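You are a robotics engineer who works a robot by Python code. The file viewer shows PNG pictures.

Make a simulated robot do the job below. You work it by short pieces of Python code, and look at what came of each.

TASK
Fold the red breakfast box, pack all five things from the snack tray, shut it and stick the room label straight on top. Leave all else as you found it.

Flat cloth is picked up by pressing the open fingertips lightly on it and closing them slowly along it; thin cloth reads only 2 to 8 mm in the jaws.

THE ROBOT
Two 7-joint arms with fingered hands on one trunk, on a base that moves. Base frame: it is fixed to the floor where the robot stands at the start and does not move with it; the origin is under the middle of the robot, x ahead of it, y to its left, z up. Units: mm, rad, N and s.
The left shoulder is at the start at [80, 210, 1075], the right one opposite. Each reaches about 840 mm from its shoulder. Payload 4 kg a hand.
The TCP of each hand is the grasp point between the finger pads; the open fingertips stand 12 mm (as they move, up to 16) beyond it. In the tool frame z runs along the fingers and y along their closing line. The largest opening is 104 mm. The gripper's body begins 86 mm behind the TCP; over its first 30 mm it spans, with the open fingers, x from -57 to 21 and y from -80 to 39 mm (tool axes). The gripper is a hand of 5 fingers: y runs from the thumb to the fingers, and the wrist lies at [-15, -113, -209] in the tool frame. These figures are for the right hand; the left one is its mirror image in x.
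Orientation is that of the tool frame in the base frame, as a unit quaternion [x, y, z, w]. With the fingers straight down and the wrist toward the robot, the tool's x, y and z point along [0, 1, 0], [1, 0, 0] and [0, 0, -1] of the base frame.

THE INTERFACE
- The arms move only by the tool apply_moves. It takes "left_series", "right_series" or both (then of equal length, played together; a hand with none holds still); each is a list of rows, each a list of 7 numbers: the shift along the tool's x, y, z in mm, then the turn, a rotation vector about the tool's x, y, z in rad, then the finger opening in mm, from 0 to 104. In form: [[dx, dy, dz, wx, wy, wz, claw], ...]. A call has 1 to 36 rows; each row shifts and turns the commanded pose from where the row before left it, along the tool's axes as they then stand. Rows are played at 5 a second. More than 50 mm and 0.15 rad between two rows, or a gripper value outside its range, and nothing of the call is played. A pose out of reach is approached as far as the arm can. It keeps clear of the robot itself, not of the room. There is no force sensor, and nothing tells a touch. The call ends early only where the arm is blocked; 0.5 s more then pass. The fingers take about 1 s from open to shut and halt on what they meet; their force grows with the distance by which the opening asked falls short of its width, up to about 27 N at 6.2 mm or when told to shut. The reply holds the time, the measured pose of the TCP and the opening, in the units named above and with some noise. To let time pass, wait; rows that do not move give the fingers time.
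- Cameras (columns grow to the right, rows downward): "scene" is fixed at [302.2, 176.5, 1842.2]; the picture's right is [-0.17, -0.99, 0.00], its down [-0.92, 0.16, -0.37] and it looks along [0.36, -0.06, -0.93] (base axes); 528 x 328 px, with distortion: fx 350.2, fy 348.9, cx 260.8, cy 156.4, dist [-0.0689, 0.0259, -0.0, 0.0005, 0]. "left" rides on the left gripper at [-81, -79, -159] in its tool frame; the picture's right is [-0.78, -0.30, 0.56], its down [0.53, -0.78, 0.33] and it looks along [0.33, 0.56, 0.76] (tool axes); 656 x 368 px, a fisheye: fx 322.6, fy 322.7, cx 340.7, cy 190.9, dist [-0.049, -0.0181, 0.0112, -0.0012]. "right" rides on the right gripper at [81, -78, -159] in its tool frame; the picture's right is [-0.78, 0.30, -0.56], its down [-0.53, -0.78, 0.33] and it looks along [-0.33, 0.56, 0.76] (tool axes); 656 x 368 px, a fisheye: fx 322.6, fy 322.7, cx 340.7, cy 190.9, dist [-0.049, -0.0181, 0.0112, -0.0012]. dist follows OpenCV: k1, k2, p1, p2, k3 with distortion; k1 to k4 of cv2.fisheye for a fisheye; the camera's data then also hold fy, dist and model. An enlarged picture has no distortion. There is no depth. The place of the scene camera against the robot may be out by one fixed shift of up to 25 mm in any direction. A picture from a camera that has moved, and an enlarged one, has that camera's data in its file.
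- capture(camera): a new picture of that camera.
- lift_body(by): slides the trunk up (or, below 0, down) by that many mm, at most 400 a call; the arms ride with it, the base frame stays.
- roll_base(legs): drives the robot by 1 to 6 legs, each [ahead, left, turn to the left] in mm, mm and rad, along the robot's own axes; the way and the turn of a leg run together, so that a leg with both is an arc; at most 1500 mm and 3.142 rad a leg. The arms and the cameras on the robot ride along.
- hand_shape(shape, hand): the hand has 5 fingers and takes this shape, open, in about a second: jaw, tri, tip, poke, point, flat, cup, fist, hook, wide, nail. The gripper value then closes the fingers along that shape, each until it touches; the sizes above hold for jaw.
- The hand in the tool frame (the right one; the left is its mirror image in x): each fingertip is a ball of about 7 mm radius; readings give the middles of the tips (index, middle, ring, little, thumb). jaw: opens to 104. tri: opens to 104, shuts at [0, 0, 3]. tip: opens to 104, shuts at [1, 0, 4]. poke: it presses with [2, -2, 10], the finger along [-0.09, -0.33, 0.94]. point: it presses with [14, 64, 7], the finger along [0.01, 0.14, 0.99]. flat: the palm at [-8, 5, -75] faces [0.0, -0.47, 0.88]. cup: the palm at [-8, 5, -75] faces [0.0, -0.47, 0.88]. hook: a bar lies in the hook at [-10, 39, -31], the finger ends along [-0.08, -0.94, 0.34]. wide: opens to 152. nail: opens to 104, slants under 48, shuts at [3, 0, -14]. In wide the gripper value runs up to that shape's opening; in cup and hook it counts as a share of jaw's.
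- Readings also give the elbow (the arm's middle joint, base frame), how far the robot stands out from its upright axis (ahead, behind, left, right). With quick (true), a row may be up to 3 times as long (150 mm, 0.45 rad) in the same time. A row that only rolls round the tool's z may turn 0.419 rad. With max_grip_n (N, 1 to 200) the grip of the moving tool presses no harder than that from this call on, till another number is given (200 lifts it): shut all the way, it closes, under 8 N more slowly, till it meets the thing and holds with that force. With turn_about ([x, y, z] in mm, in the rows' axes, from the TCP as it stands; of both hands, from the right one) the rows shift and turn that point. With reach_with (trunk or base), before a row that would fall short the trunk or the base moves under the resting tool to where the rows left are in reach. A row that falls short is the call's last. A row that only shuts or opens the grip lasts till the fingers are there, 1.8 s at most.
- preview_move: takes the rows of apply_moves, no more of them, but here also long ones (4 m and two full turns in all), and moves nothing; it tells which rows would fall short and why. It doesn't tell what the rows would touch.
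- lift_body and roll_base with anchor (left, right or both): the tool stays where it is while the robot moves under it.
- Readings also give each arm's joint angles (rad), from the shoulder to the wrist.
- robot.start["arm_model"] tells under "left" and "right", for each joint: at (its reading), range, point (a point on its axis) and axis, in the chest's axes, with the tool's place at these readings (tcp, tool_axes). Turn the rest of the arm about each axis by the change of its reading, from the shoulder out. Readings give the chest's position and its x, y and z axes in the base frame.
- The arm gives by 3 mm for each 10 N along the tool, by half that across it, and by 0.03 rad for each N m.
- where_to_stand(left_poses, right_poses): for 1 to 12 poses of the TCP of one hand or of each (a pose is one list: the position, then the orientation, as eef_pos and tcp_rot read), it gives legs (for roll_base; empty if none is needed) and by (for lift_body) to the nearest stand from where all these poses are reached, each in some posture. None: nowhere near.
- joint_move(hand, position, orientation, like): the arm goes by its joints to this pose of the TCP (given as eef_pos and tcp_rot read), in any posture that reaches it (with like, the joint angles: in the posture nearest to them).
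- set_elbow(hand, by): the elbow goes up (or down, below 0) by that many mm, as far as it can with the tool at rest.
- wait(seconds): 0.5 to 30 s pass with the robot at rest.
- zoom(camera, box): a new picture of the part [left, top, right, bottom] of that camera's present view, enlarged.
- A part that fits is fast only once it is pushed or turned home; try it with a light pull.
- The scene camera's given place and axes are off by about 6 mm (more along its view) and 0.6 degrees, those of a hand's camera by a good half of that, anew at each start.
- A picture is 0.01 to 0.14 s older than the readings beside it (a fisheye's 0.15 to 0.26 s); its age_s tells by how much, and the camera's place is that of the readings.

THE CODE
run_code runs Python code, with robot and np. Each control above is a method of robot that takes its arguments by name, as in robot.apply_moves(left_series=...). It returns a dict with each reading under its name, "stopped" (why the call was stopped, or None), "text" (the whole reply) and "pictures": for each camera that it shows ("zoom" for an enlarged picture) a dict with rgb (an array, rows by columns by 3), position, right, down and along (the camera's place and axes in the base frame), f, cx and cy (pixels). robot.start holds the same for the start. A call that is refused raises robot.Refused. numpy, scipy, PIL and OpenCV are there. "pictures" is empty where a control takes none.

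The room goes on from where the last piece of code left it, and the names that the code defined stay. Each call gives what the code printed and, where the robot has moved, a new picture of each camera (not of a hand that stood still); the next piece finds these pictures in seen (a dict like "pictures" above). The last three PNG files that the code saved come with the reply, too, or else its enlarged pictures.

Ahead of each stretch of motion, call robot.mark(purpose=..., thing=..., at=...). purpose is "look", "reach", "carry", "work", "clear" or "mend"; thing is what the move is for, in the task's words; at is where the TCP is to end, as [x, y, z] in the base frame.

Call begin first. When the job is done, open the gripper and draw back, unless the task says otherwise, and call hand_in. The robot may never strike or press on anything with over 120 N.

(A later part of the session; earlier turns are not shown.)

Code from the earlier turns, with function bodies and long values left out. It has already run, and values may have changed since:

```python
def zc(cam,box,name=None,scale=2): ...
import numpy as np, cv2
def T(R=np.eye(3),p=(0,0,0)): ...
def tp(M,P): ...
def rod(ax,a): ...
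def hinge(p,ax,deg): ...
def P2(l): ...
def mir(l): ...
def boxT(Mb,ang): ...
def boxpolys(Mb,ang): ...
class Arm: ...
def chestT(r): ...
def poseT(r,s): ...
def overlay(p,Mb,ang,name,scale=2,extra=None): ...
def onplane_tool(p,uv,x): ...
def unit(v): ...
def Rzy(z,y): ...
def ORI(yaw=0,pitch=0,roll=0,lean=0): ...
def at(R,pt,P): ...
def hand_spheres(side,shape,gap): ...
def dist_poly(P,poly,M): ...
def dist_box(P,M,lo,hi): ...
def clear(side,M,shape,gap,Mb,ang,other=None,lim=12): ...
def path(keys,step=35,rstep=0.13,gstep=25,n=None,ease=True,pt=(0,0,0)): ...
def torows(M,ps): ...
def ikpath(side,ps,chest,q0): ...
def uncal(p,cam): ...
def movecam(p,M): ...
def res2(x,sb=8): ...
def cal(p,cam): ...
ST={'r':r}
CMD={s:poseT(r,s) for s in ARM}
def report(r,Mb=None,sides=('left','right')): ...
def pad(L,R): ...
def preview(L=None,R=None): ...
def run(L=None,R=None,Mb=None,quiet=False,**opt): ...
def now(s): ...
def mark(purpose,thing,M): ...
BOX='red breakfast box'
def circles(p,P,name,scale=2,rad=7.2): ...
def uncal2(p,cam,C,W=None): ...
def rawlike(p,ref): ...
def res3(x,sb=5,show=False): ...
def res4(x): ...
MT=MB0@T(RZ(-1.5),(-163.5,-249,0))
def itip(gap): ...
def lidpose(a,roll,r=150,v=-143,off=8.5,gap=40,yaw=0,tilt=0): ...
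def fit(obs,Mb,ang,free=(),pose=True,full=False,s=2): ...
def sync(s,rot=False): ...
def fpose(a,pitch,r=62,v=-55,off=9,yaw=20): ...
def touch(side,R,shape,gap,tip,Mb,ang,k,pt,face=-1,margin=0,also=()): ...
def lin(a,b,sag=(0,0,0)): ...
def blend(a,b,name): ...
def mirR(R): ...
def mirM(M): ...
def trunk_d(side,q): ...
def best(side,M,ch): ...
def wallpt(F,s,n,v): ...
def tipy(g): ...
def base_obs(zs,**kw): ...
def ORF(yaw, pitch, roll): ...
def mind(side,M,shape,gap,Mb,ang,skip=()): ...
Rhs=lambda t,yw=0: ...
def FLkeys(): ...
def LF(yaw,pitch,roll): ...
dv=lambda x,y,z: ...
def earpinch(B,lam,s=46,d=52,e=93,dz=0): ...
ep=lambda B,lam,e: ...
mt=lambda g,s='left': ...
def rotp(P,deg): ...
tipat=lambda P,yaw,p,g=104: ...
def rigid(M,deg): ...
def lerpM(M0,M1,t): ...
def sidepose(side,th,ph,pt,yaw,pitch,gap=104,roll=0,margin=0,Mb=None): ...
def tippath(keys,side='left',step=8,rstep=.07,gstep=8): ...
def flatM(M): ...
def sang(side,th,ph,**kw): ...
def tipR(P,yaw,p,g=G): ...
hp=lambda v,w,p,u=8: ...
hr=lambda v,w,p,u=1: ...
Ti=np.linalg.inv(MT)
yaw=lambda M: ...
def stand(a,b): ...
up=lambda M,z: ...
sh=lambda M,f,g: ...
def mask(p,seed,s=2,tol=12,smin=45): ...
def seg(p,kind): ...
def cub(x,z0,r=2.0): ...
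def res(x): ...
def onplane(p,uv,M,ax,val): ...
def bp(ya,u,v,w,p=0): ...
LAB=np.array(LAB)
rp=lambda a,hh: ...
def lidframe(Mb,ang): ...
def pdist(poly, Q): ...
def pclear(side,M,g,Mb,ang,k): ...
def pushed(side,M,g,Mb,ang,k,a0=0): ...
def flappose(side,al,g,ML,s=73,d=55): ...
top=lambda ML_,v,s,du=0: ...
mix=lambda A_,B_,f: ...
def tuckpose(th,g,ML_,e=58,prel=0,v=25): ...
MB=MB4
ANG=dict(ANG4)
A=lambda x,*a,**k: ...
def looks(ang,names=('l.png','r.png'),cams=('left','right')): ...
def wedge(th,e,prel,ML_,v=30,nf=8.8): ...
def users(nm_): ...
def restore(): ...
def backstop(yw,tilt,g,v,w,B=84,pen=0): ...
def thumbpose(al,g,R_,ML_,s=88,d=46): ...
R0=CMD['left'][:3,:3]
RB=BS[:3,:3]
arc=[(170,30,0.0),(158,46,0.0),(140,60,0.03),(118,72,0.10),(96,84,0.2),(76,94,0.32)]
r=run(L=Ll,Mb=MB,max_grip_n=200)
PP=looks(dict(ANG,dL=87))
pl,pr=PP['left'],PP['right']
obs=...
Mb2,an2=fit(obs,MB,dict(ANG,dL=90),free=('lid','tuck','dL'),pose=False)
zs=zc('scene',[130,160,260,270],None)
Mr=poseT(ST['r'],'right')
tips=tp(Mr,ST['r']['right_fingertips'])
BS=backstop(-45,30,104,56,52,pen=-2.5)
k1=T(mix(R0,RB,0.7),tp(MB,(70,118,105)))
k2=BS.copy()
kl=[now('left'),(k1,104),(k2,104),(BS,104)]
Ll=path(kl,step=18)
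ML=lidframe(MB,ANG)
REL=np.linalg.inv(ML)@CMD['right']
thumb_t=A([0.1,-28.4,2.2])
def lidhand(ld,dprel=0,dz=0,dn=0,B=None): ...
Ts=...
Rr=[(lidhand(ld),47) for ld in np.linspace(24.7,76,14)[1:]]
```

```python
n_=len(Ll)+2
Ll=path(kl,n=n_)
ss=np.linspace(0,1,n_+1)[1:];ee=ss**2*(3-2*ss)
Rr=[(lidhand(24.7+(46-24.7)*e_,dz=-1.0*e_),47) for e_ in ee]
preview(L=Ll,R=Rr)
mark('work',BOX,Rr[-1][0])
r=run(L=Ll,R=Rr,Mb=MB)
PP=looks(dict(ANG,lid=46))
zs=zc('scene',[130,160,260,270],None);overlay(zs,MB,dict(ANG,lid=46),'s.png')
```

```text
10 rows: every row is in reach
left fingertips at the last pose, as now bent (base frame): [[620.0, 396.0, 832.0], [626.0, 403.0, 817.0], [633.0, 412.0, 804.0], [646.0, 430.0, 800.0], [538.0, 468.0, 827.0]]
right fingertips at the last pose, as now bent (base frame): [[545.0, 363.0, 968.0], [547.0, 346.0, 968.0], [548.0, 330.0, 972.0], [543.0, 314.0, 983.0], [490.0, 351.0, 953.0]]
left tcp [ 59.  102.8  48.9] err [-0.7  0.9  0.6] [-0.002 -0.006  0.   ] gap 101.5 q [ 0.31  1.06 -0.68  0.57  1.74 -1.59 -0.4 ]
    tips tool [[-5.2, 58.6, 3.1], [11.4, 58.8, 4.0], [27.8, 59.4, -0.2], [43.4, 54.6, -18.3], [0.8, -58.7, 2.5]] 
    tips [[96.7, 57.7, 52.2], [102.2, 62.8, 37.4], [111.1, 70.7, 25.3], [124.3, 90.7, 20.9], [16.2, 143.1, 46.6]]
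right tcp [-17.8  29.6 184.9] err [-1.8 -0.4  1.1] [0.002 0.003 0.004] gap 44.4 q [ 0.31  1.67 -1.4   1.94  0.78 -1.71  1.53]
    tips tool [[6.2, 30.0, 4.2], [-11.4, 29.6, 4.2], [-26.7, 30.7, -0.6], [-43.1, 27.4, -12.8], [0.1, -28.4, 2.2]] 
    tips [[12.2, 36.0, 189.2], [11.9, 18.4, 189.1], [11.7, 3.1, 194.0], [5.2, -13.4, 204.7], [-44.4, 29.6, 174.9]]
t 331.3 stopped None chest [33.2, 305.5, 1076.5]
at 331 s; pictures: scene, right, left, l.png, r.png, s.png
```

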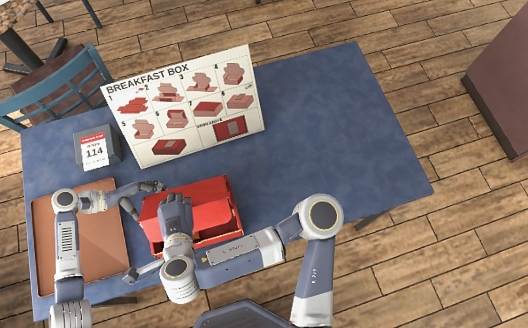

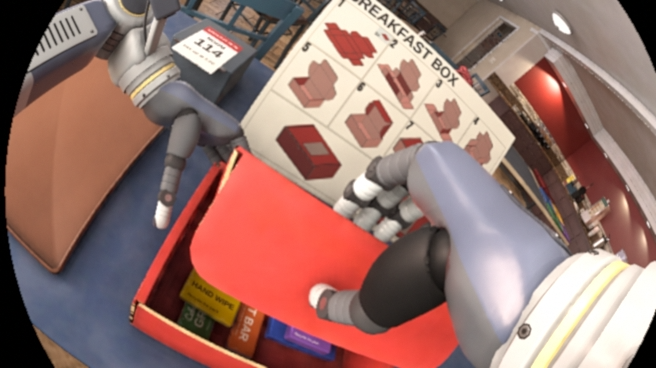

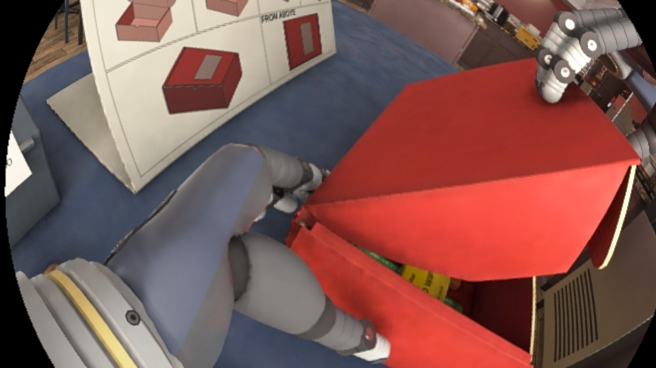

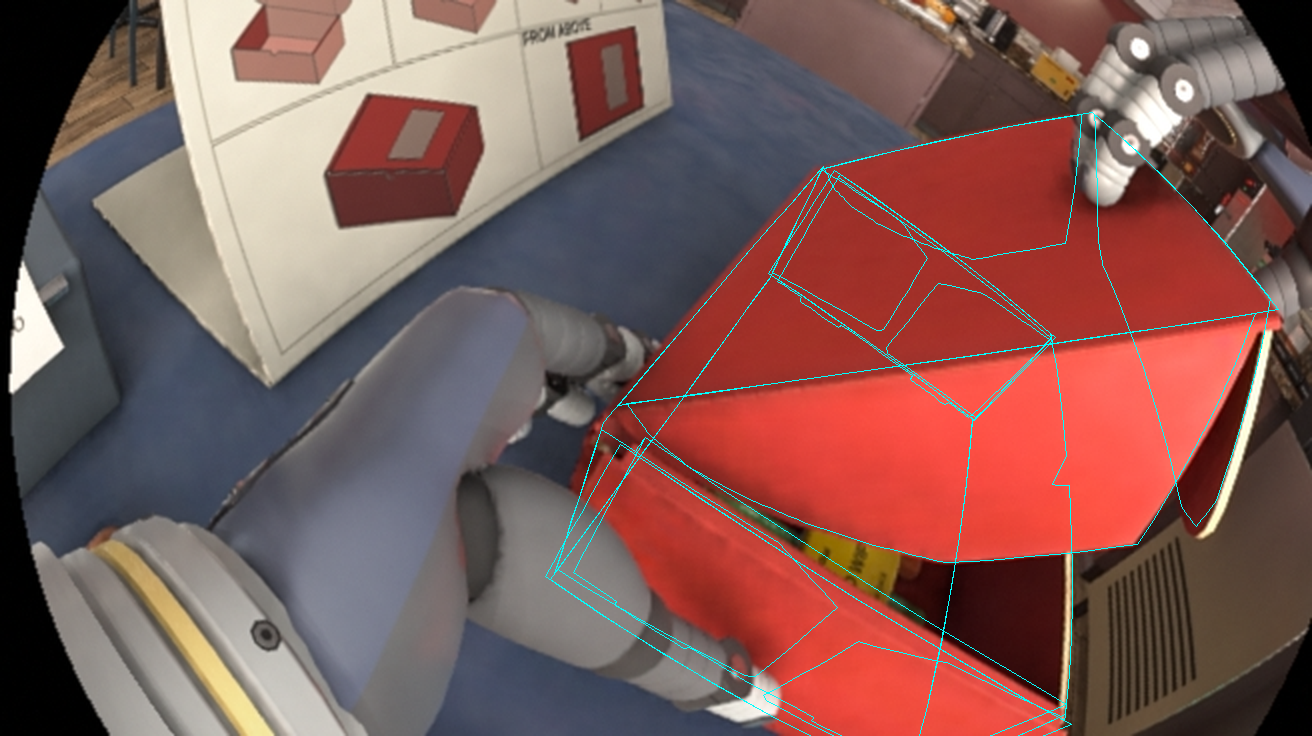

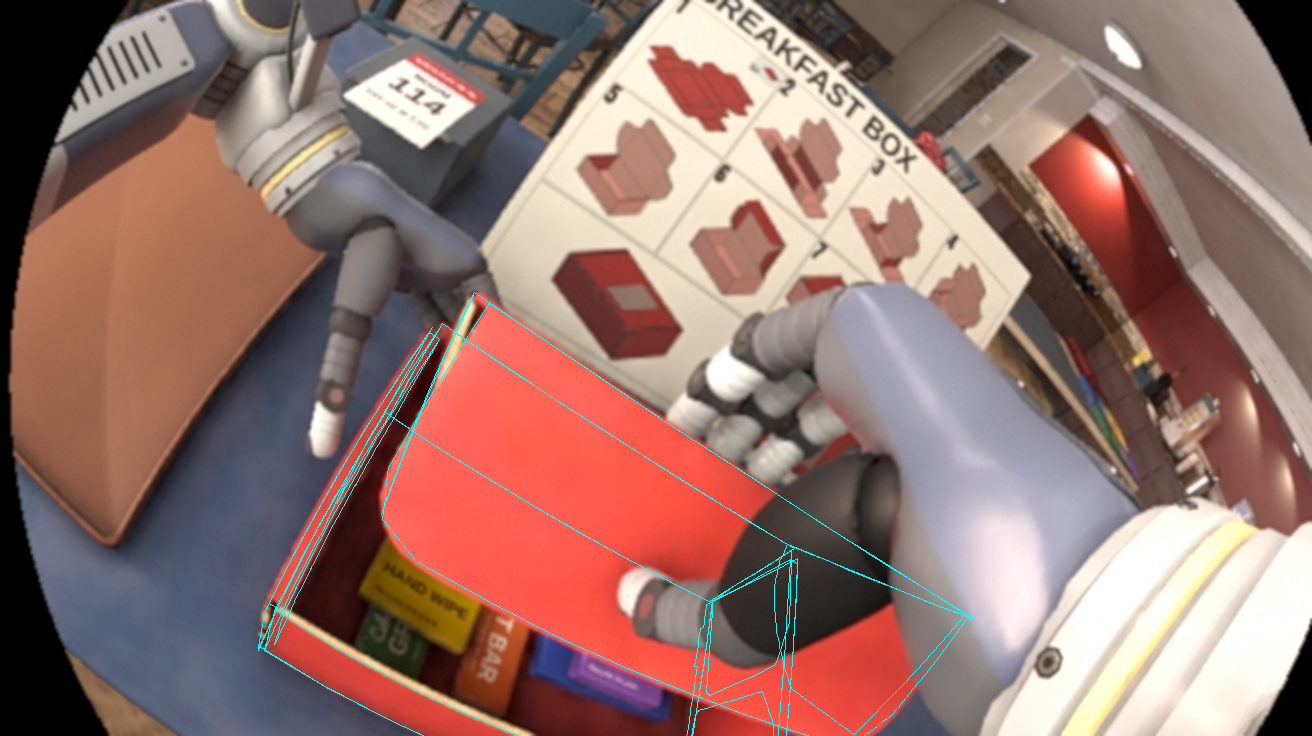

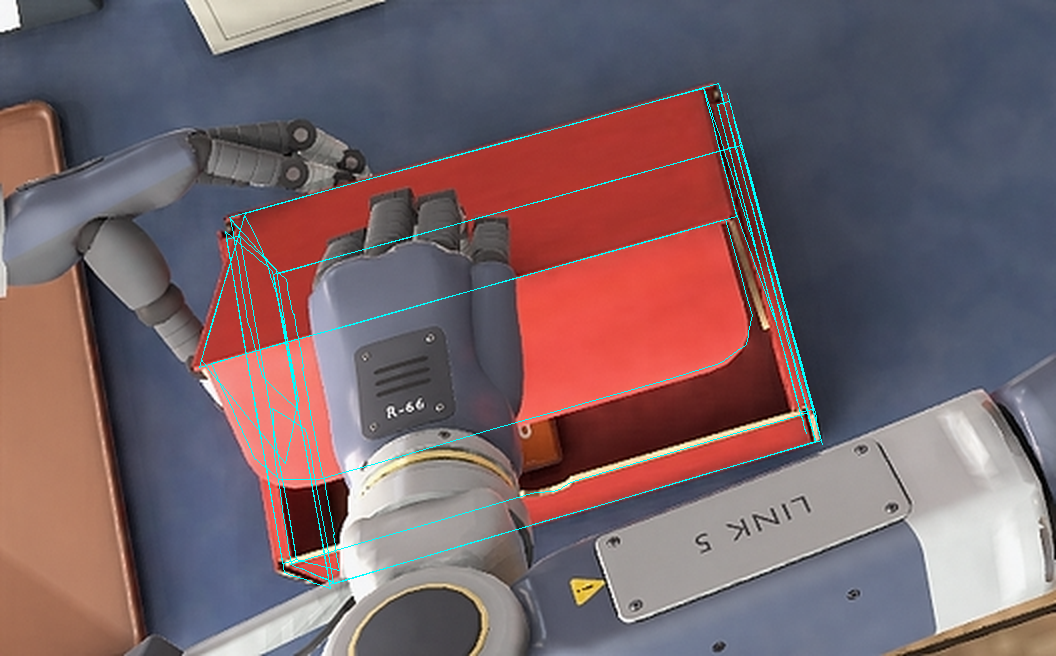

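```python
ss=np.linspace(0,1,7)[1:];ee=ss**2*(3-2*ss)
Rr=[(lidhand(46+(64-46)*e_,dz=-1.0-3.0*e_),47) for e_ in ee]
mark('work',BOX,Rr[-1][0])
r=run(R=Rr,Mb=MB)
report(r,MB,['left'])
AN=dict(ANG,lid=64,tuck=104)
PP=looks(AN)
zs=zc('scene',[130,160,260,270],None);overlay(zs,MB,AN,'s.png')
```

```text
right tcp [-41.8  29.5 146.6] err [-2.3 -0.5  1.9] [0.002 0.006 0.005] gap 44.1 q [ 0.21  1.6  -1.77  2.13  0.32 -1.84  1.87]
    tips tool [[6.2, 30.0, 4.2], [-11.4, 29.6, 4.2], [-26.7, 30.7, -0.6], [-43.1, 27.4, -12.8], [0.1, -28.4, 2.2]] 
    tips [[-14.6, 35.8, 159.9], [-14.9, 18.2, 159.6], [-16.5, 2.9, 164.2], [-26.0, -13.6, 172.4], [-64.1, 29.5, 128.9]]
t 333.0 stopped None chest [33.0, 305.3, 1076.6]
left tcp [ 59.3 102.6  48.4] err [-0.5  0.7  0.1] [-0.002 -0.006  0.   ] gap 99.0 q [ 0.3   1.07 -0.68  0.56  1.74 -1.59 -0.4 ]
    tips tool [[-5.0, 58.1, 3.2], [11.4, 58.8, 4.0], [27.8, 59.4, -0.2], [43.4, 54.6, -18.3], [0.8, -58.7, 2.5]] 
    tips [[96.6, 57.8, 51.4], [102.5, 62.6, 36.9], [111.4, 70.5, 24.8], [124.6, 90.5, 20.4], [16.5, 142.8, 46.1]]
t 333.0 stopped None chest [33.0, 305.3, 1076.6]
at 333 s; pictures: scene, right, l.png, r.png, s.png
```

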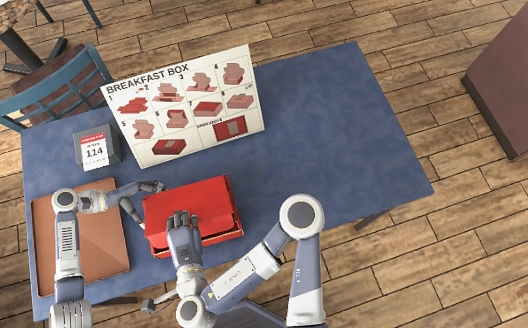

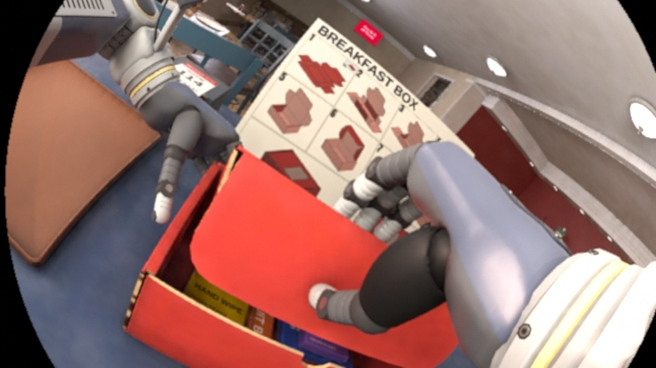

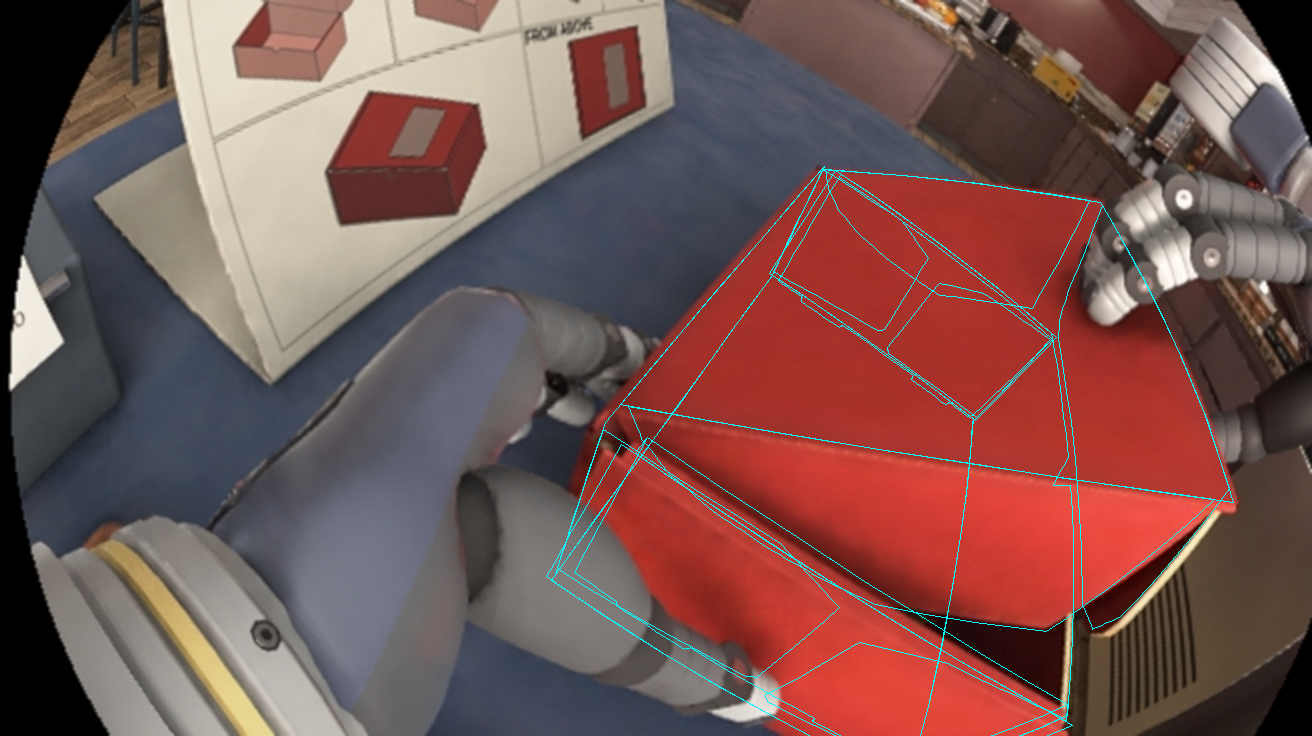

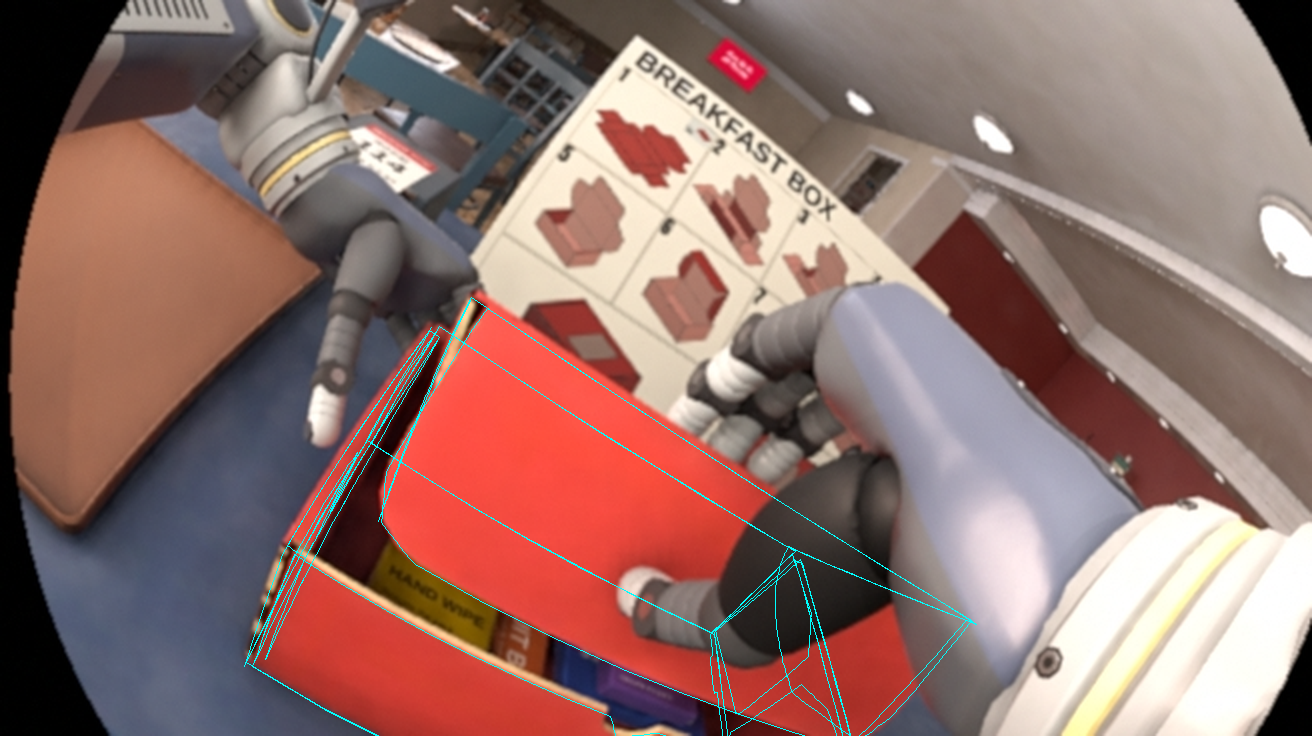

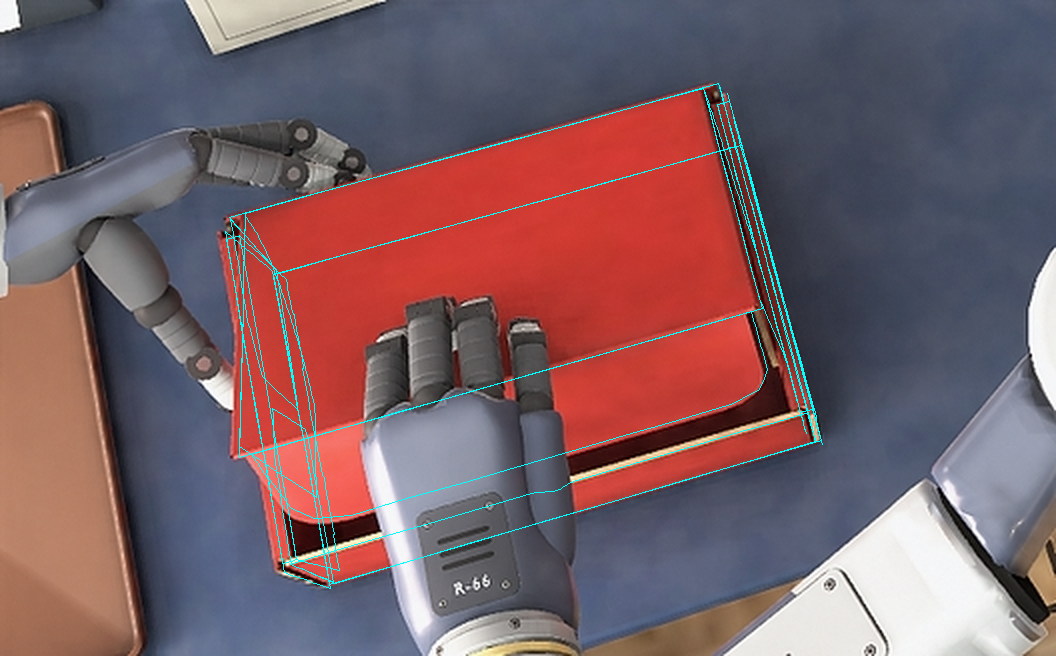

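```python
ss=np.linspace(0,1,6)[1:];ee=ss**2*(3-2*ss)
Rr=[(lidhand(64+(76-64)*e_,dz=-4.0+1.0*e_,dprel=-4*e_),47) for e_ in ee]
print(clear('right',Rr[-1][0],'jaw',45,MB,dict(ANG,lid=76,tuck=103)))
preview(R=Rr)
mark('work',BOX,Rr[-1][0])
r=run(R=Rr,Mb=MB)
AN=dict(ANG,lid=76,tuck=103)
PP=looks(AN)
zs=zc('scene',[130,160,260,270],None);overlay(zs,MB,AN,'s.png')
```

```text
[('F', 't2', 6.1), ('lid', 'mtip', -0.9), ('tuck', 'ttip', -4.7)]
5 rows: every row is in reach
right fingertips at the last pose, as now bent (base frame): [[508.0, 359.0, 913.0], [509.0, 342.0, 913.0], [508.0, 326.0, 916.0], [500.0, 309.0, 922.0], [464.0, 348.0, 874.0]]
right tcp [-52.2  29.3 116.5] err [-3.2 -0.7  1. ] [0.    0.004 0.002] gap 44.3 q [ 0.13  1.52 -2.    2.12  0.08 -1.96  2.02]
    tips tool [[6.2, 30.0, 4.2], [-11.4, 29.6, 4.2], [-26.7, 30.7, -0.6], [-43.1, 27.4, -12.8], [-0.1, -30.3, 3.0]] 
    tips [[-27.1, 35.6, 133.5], [-27.4, 18.0, 133.2], [-29.8, 2.7, 137.5], [-40.4, -13.7, 144.4], [-72.7, 29.2, 94.0]]
t 334.5 stopped None chest [31.1, 306.1, 1075.1]
at 334 s; pictures: scene, right, l.png, r.png, s.png
```

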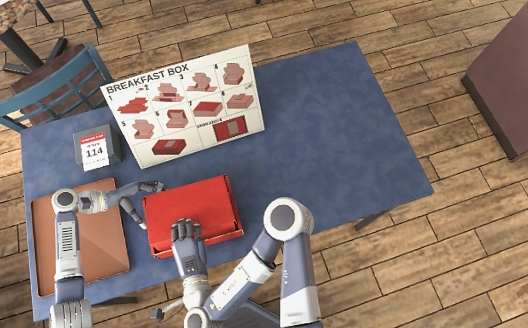

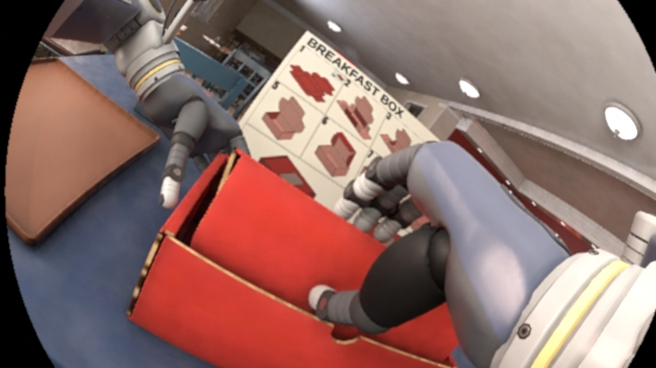

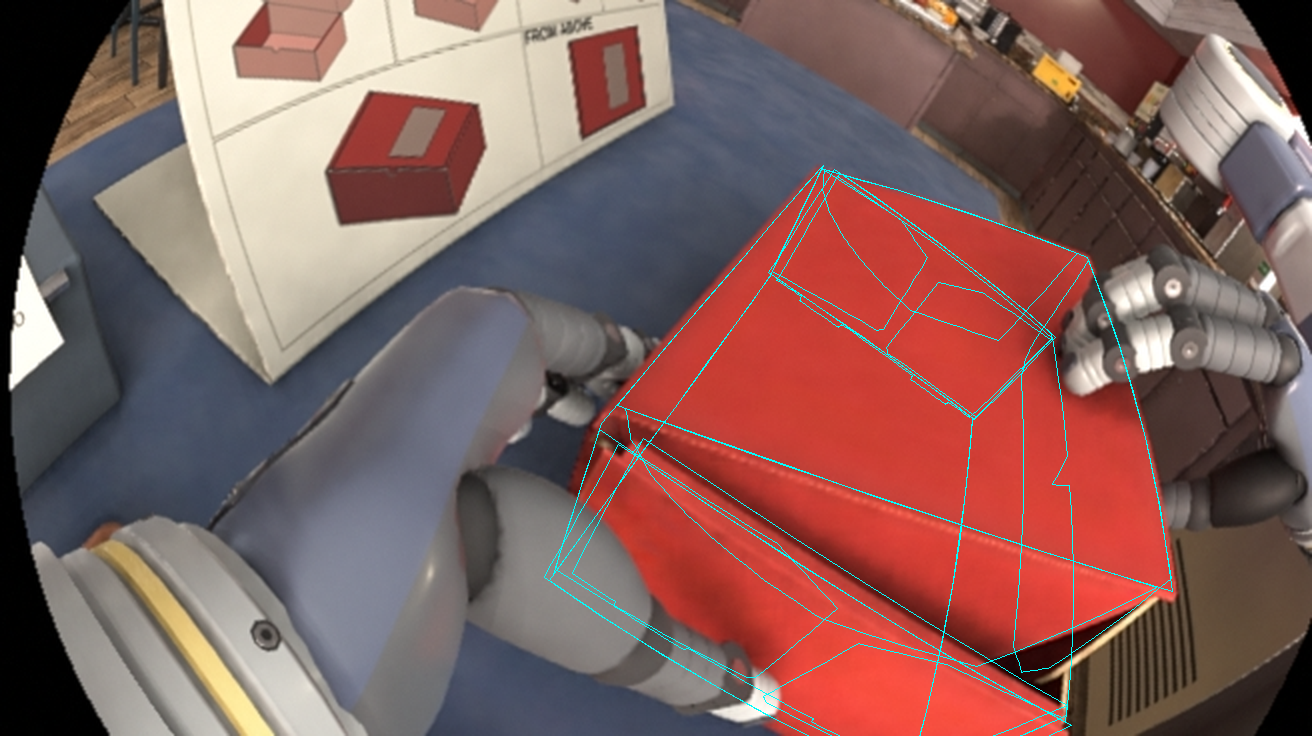

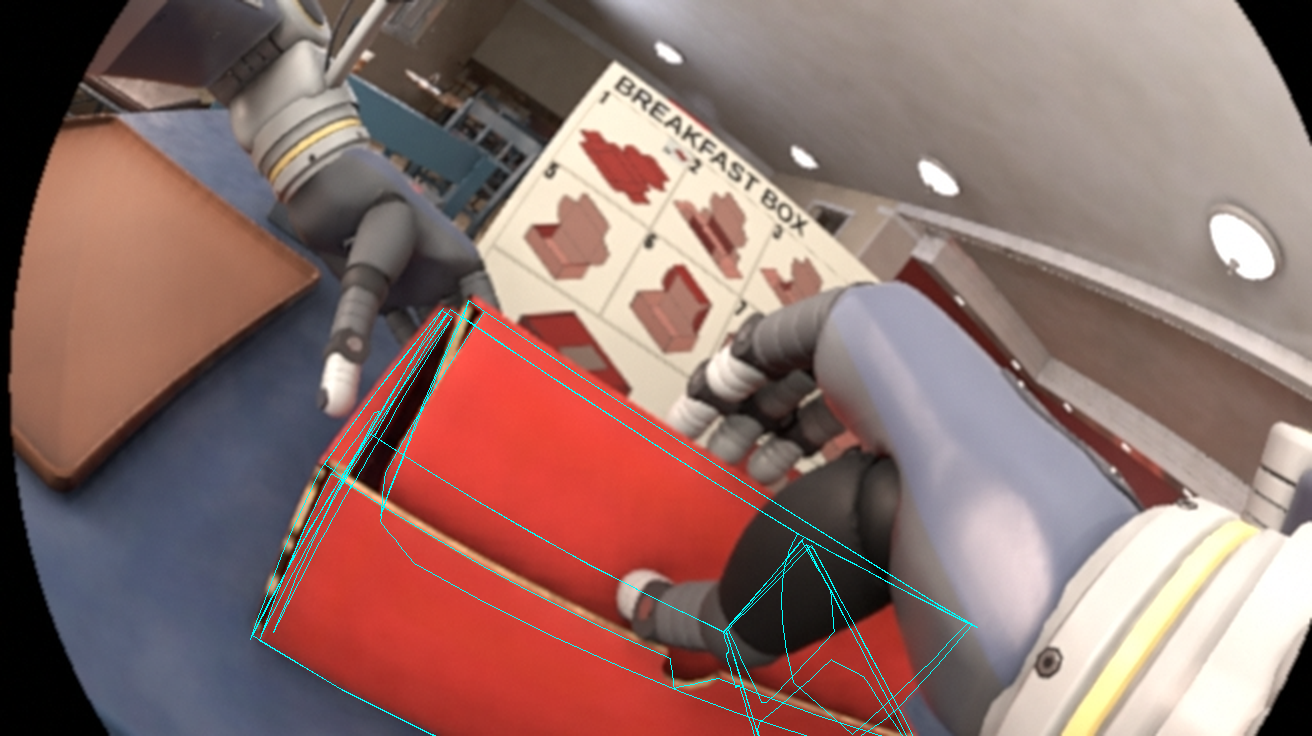

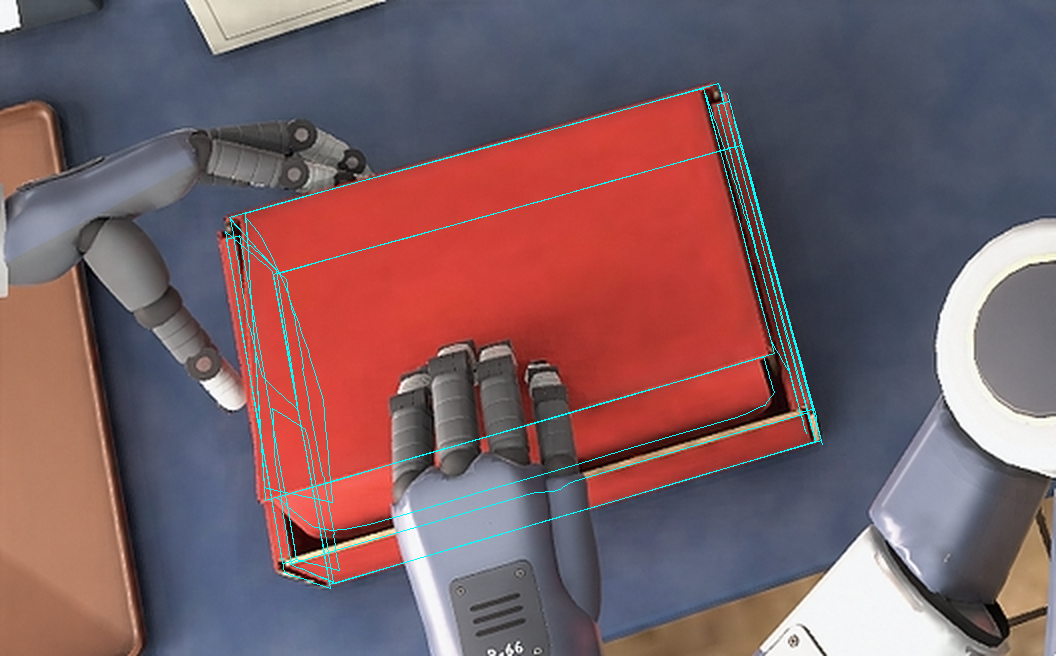

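```python
ML76=lidframe(MB,dict(ANG,lid=76))
ft=lambda g:A([-2,g/2+6.8,4.2])
f0=tp(np.linalg.inv(ML76)@CMD['right'],ft(47));print(f0,tp(np.linalg.inv(ML76)@poseT(ST['r'],'right'),ft(47)))
def presspose(ld,pitch,g,n=7.5,z=None):
    Ml=lidframe(MB,dict(ANG,lid=ld));P_=tp(Ml,(n,f0[1],f0[2] if z is None else z));R_=MB[:3,:3]@ORI(0,pitch)
    return T(R_,P_-R_@ft(g)),g
kr=[now('right'),presspose(77,30,47,n=f0[0]),presspose(81,19,51,n=7),presspose(88,11,56,n=7.5),presspose(96.5,8,58,n=7.5)]
Rr=path(kr,step=8,rstep=0.07)
for (M_,g_),ld in zip(kr,(76,77,81,88,96.5)):
    print(ld,tp(np.linalg.inv(MB),M_[:3,3]).round(1),tp(np.linalg.inv(MB)@M_,(0,-g_/2-7.3,2.5)).round(1),clear('right',M_,'jaw',g_,MB,dict(ANG,lid=ld,tuck=96-(ld-76)*0.62)))
print([round(g_,1) for _,g_ in Rr])
preview(R=Rr)
```

```text
[  8.4600171   28.         123.66994968] [  8.21675377  27.37304111 126.87694067]
76 [-49.   30.  115.5] [-70.1  30.   93. ] [('F', 'ttip', 5.3), ('lid', 'mtip', 0.0), ('tuck', 'ttip', -8.0)]
77 [-53.   30.  119.3] [-78.4  30.  101.8] [('F', 'ttip', 10.3), ('lid', 'mtip', 0.0), ('tuck', 'ttip', 0.6)]
81 [-60.   30.  114.8] [-90.2  30.  101.8] [('lid', 'mtip', -1.4)]
88 [-66.8  30.  104.7] [-101.    30.    95.5] [('lid', 'mtip', -0.9)]
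96.5 [-70.2  30.   88.2] [-105.8   30.    80.6] [('lid', 'mtip', -1.0)]
[47.0, 47.0, 47.0, 47.6, 49.0, 50.5, 52.6, 55.1, 56.6, 57.5, 58.0]
11 rows: every row is in reach
right fingertips at the last pose, as now bent (base frame): [[492.0, 357.0, 868.0], [494.0, 340.0, 868.0], [495.0, 324.0, 872.0], [492.0, 308.0, 884.0], [433.0, 345.0, 861.0]]
at 334 s; pictures: scene
```

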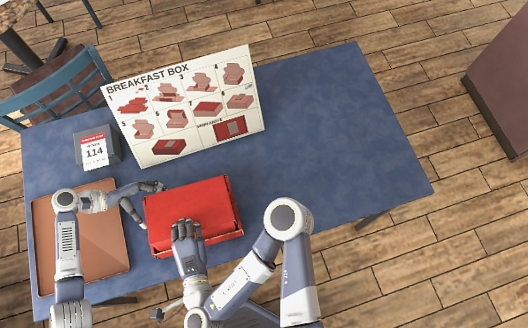

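```python
kr=[now('right'),presspose(77,30,47,n=f0[0]),presspose(81,18,47,n=7,z=125),presspose(88,9,47,n=7.5,z=125),presspose(96.3,5,47,n=7.5,z=125)]
Rr=path(kr,step=8,rstep=0.07)
print([clear('right',M_,'jaw',g_,MB,dict(ANG,lid=ld,tuck=96-(ld-76)*0.62)) for (M_,g_),ld in zip(kr,(76,77,81,88,96.3))])
mark('work',BOX,Rr[-1][0])
r=run(R=Rr,Mb=MB)
AN=dict(ANG,lid=96,tuck=84,dR=92)
PP=looks(AN)
zs=zc('scene',[130,160,260,270],'s.png')
```

```text
[[('F', 'ttip', 5.3), ('lid', 'mtip', 0.0), ('tuck', 'ttip', -8.0)], [('F', 'ttip', 10.3), ('lid', 'mtip', 0.0), ('tuck', 'ttip', 0.6)], [('lid', 'mtip', -1.4), ('tuck', 'ttip', 10.6)], [('lid', 'mtip', -1.0)], [('F', 'ttip', 8.2), ('lid', 'mtip', -1.0)]]
right tcp [-68.1  29.8  92.1] err [-2.1 -0.2  1.1] [0.001 0.002 0.004] gap 45.8 q [ 0.3   1.49 -1.55  1.99  0.78 -1.7   1.63]
    tips tool [[6.9, 31.5, 3.4], [-10.4, 28.9, 4.7], [-26.9, 31.6, -0.1], [-43.3, 33.4, -11.2], [-0.2, -31.6, 2.6]] 
    tips [[-36.5, 36.8, 91.4], [-38.9, 19.5, 89.9], [-36.5, 3.0, 94.9], [-35.6, -13.4, 106.1], [-99.4, 29.5, 86.8]]
t 337.1 stopped None chest [31.3, 304.2, 1077.8]
at 337 s; pictures: scene, right, left, l.png, r.png, s.png
```

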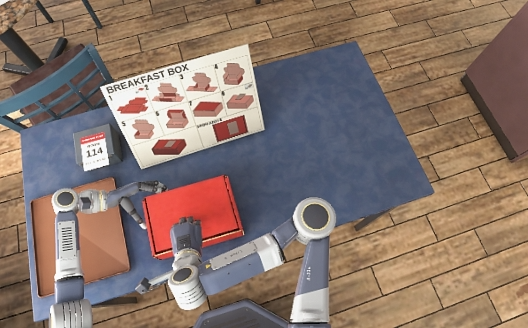

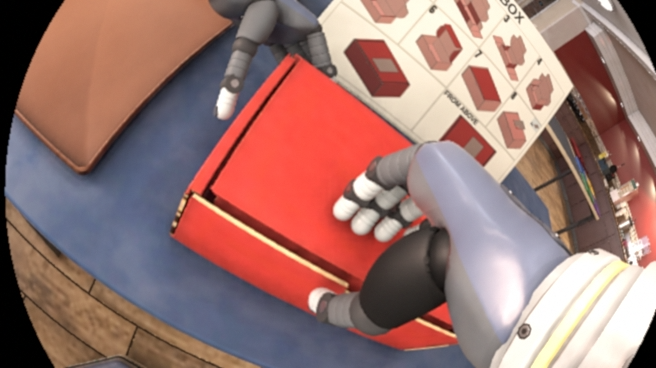

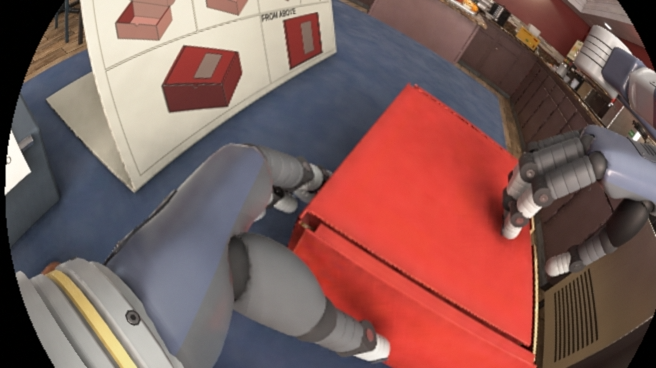

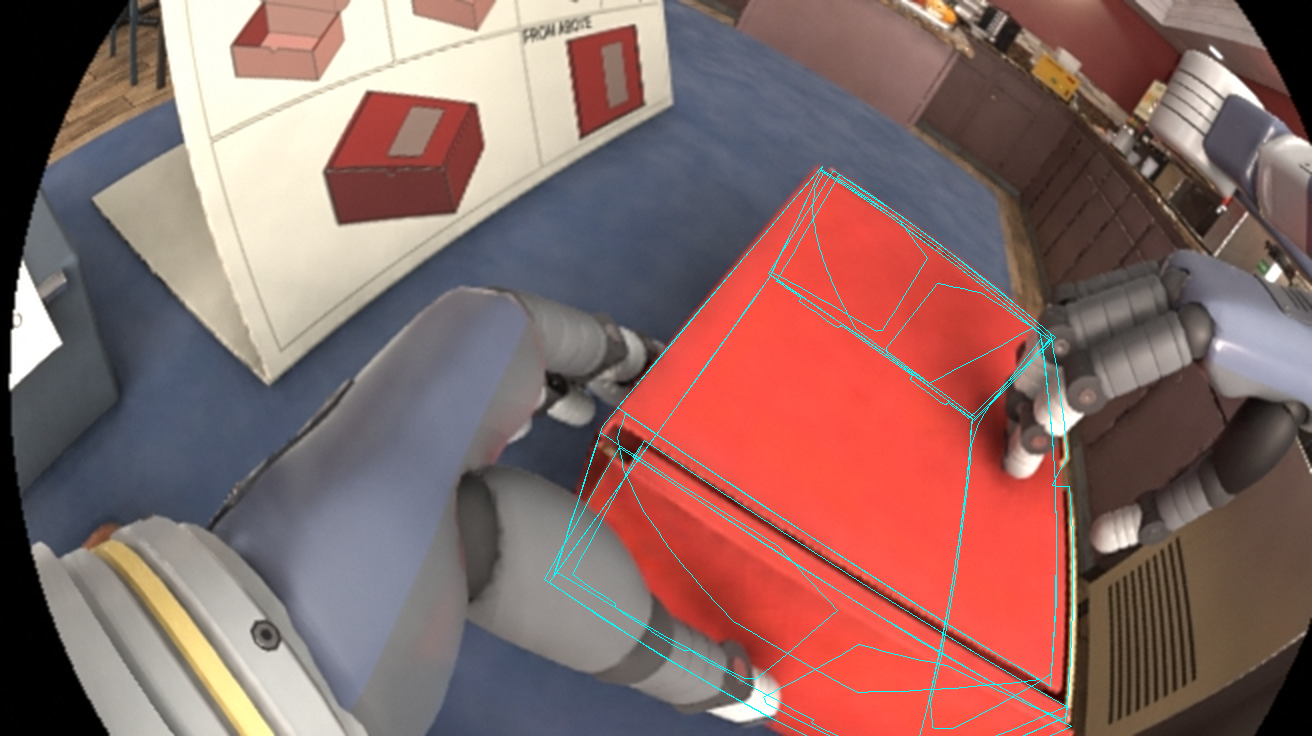

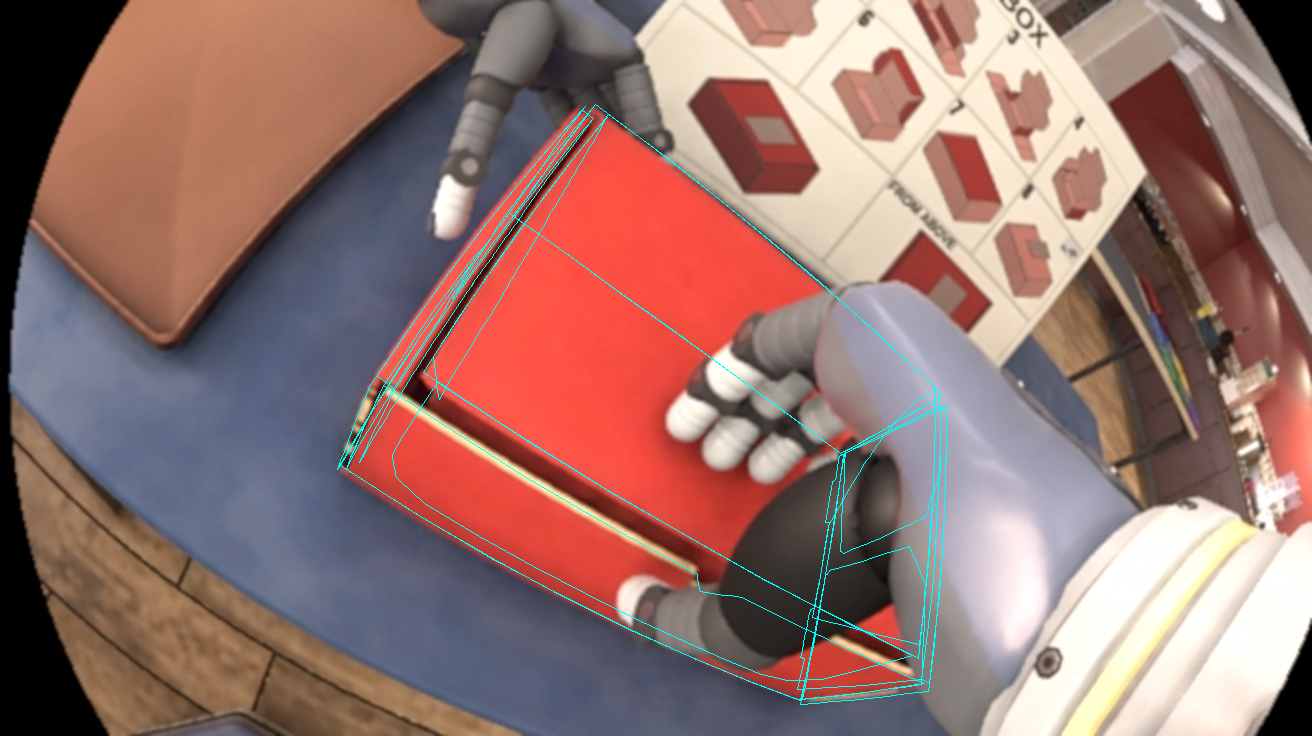

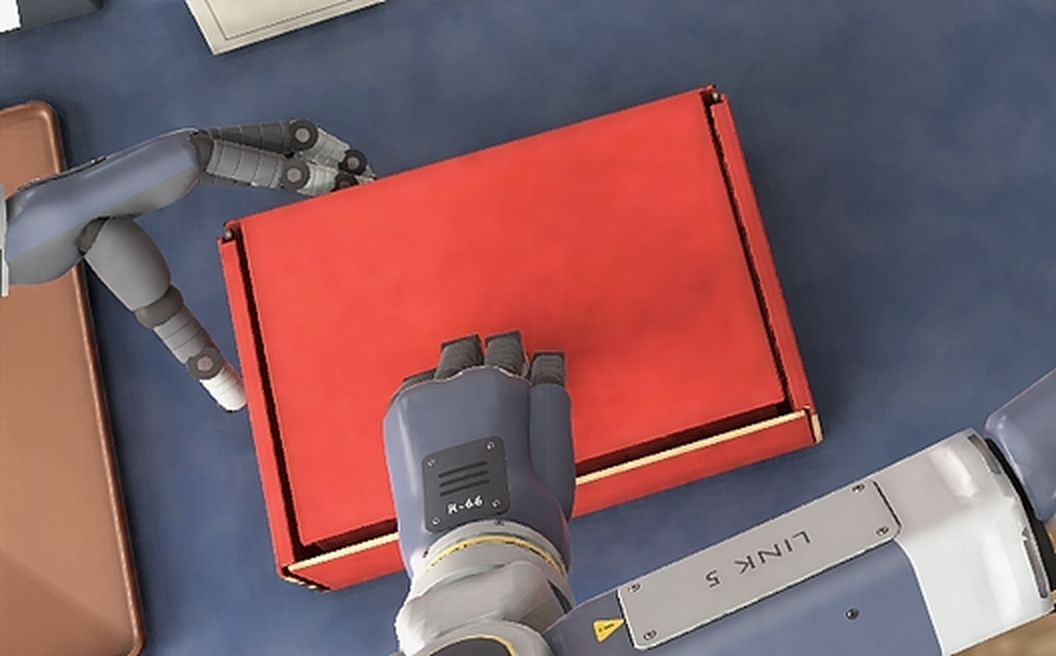

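```python
ANG.update(lid=96,tuck=84,dR=92)
CH=chestT(ST['r'])
for yw,p_ in ((90,10),(70,10),(60,15),(45,10),(70,25)):
    print('R',yw,p_,[best('right',bp(yw,*P_,p_),CH) for P_ in ((45,-85,135),(50,0,92),(0,0,92),(-40,0,92))])
for yw in (0,-15,-25,-35):
    Mg=MT@T(ORI(yw,60),(386,978,72))
    S_,n_=hand_spheres('left','jaw',30);Q_=tp(Ti@Mg,S_[:,:3]);k_=(Q_[:,2]-S_[:,3]).argmin()
    print('L',yw,'grasp',best('left',Mg,CH),'pre',best('left',Mg@T(np.eye(3),(0,0,-50)),CH),'low',n_[k_],(Q_[k_,2]-S_[k_,3]).round(0),clear('left',Mg,'jaw',30,MB,ANG,lim=60)[:3],'place',[best('left',bp(yw,-38,0,110,p_),CH) for p_ in (70,76,82)])
print(LAB)
```

```text
R 90 10 ['0.54', '0.66', '0.71', '0.74']
R 70 10 ['0.74', '0.88', '0.90', '0.80']
R 60 15 ['0.87', '1.00', '0.83', '0.67']
R 45 10 ['0.85', '0.93', '0.74', '0.59']
R 70 25 ['0.78', '0.98', '0.92', '0.76']
L 0 grasp 1.13 pre 1.15 low wrist 21.0 [('base', 'cam', 59.7), ('B', 'cam', 26.8), ('lid', 'cam', 16.1)] place ['0.82', '0.89', '0.78']
L -15 grasp 1.05 pre 1.24 low wrist 21.0 [('eBL', 'cam', 59.3), ('oL', 'cam', 56.3), ('sL', 'cam', 56.3)] place ['0.56', '0.54', '0.54']
L -25 grasp 0.92 pre 1.16 low wrist 21.0 [('table', 'wrist', 20.6)] place ['0.67', '0.75', '0.84']
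L -35 grasp 0.72 pre 0.95 low wrist 21.0 [('table', 'wrist', 20.6)] place ['0.57', '0.70', '0.74']
[[736.46110516 559.27857443 849.71669762]
 [726.74104126 635.90288772 850.37059459]
 [840.45797971 648.38735972 850.79041905]
 [850.40649884 572.06172087 850.32115012]]
at 337 s; pictures: none, as the robot has not moved
```

```python
RW=bp(60,45,-90,140,15)
k1=bp(3,-62,26,116,5)
Rr=path([now('right'),(k1,47),(bp(25,-20,-20,138,9),25),(RW,0)],step=24,rstep=0.14)
print([clear('right',M_,'jaw',g_,MB,ANG) for M_,g_ in Rr[:4]])
preview(R=Rr)
mark('clear',BOX,RW)
r=run(R=Rr,Mb=MB)
PP=looks(ANG)
zs=zc('scene',[130,160,260,270],'s.png')
```

```text
[[('lid', 'mtip', 11.0)], [], [], []]
10 rows: every row is in reach
right fingertips at the last pose, as now bent (base frame): [[597.0, 272.0, 924.0], [612.0, 263.0, 924.0], [627.0, 258.0, 928.0], [641.0, 250.0, 940.0], [578.0, 214.0, 909.0]]
right tcp [ 45.4 -88.7 139.3] err [ 0.4  1.3 -0.7] [ 0.001 -0.     0.002] gap 0.0 q [ 0.9   1.36 -1.28  1.54  1.76 -1.03 -0.52]
    tips tool [[7.0, 3.4, 4.3], [-11.1, 0.5, 2.2], [-27.1, 4.0, -0.3], [-44.3, 6.2, -11.9], [-0.9, 1.1, -0.1]] 
    tips [[41.5, -81.4, 136.0], [55.6, -93.3, 137.3], [70.8, -98.9, 140.6], [85.3, -108.2, 152.4], [46.7, -88.3, 139.7]]
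t 340.3 stopped None chest [32.7, 305.0, 1076.2]
at 340 s; pictures: scene, right, l.png, r.png, s.png
```

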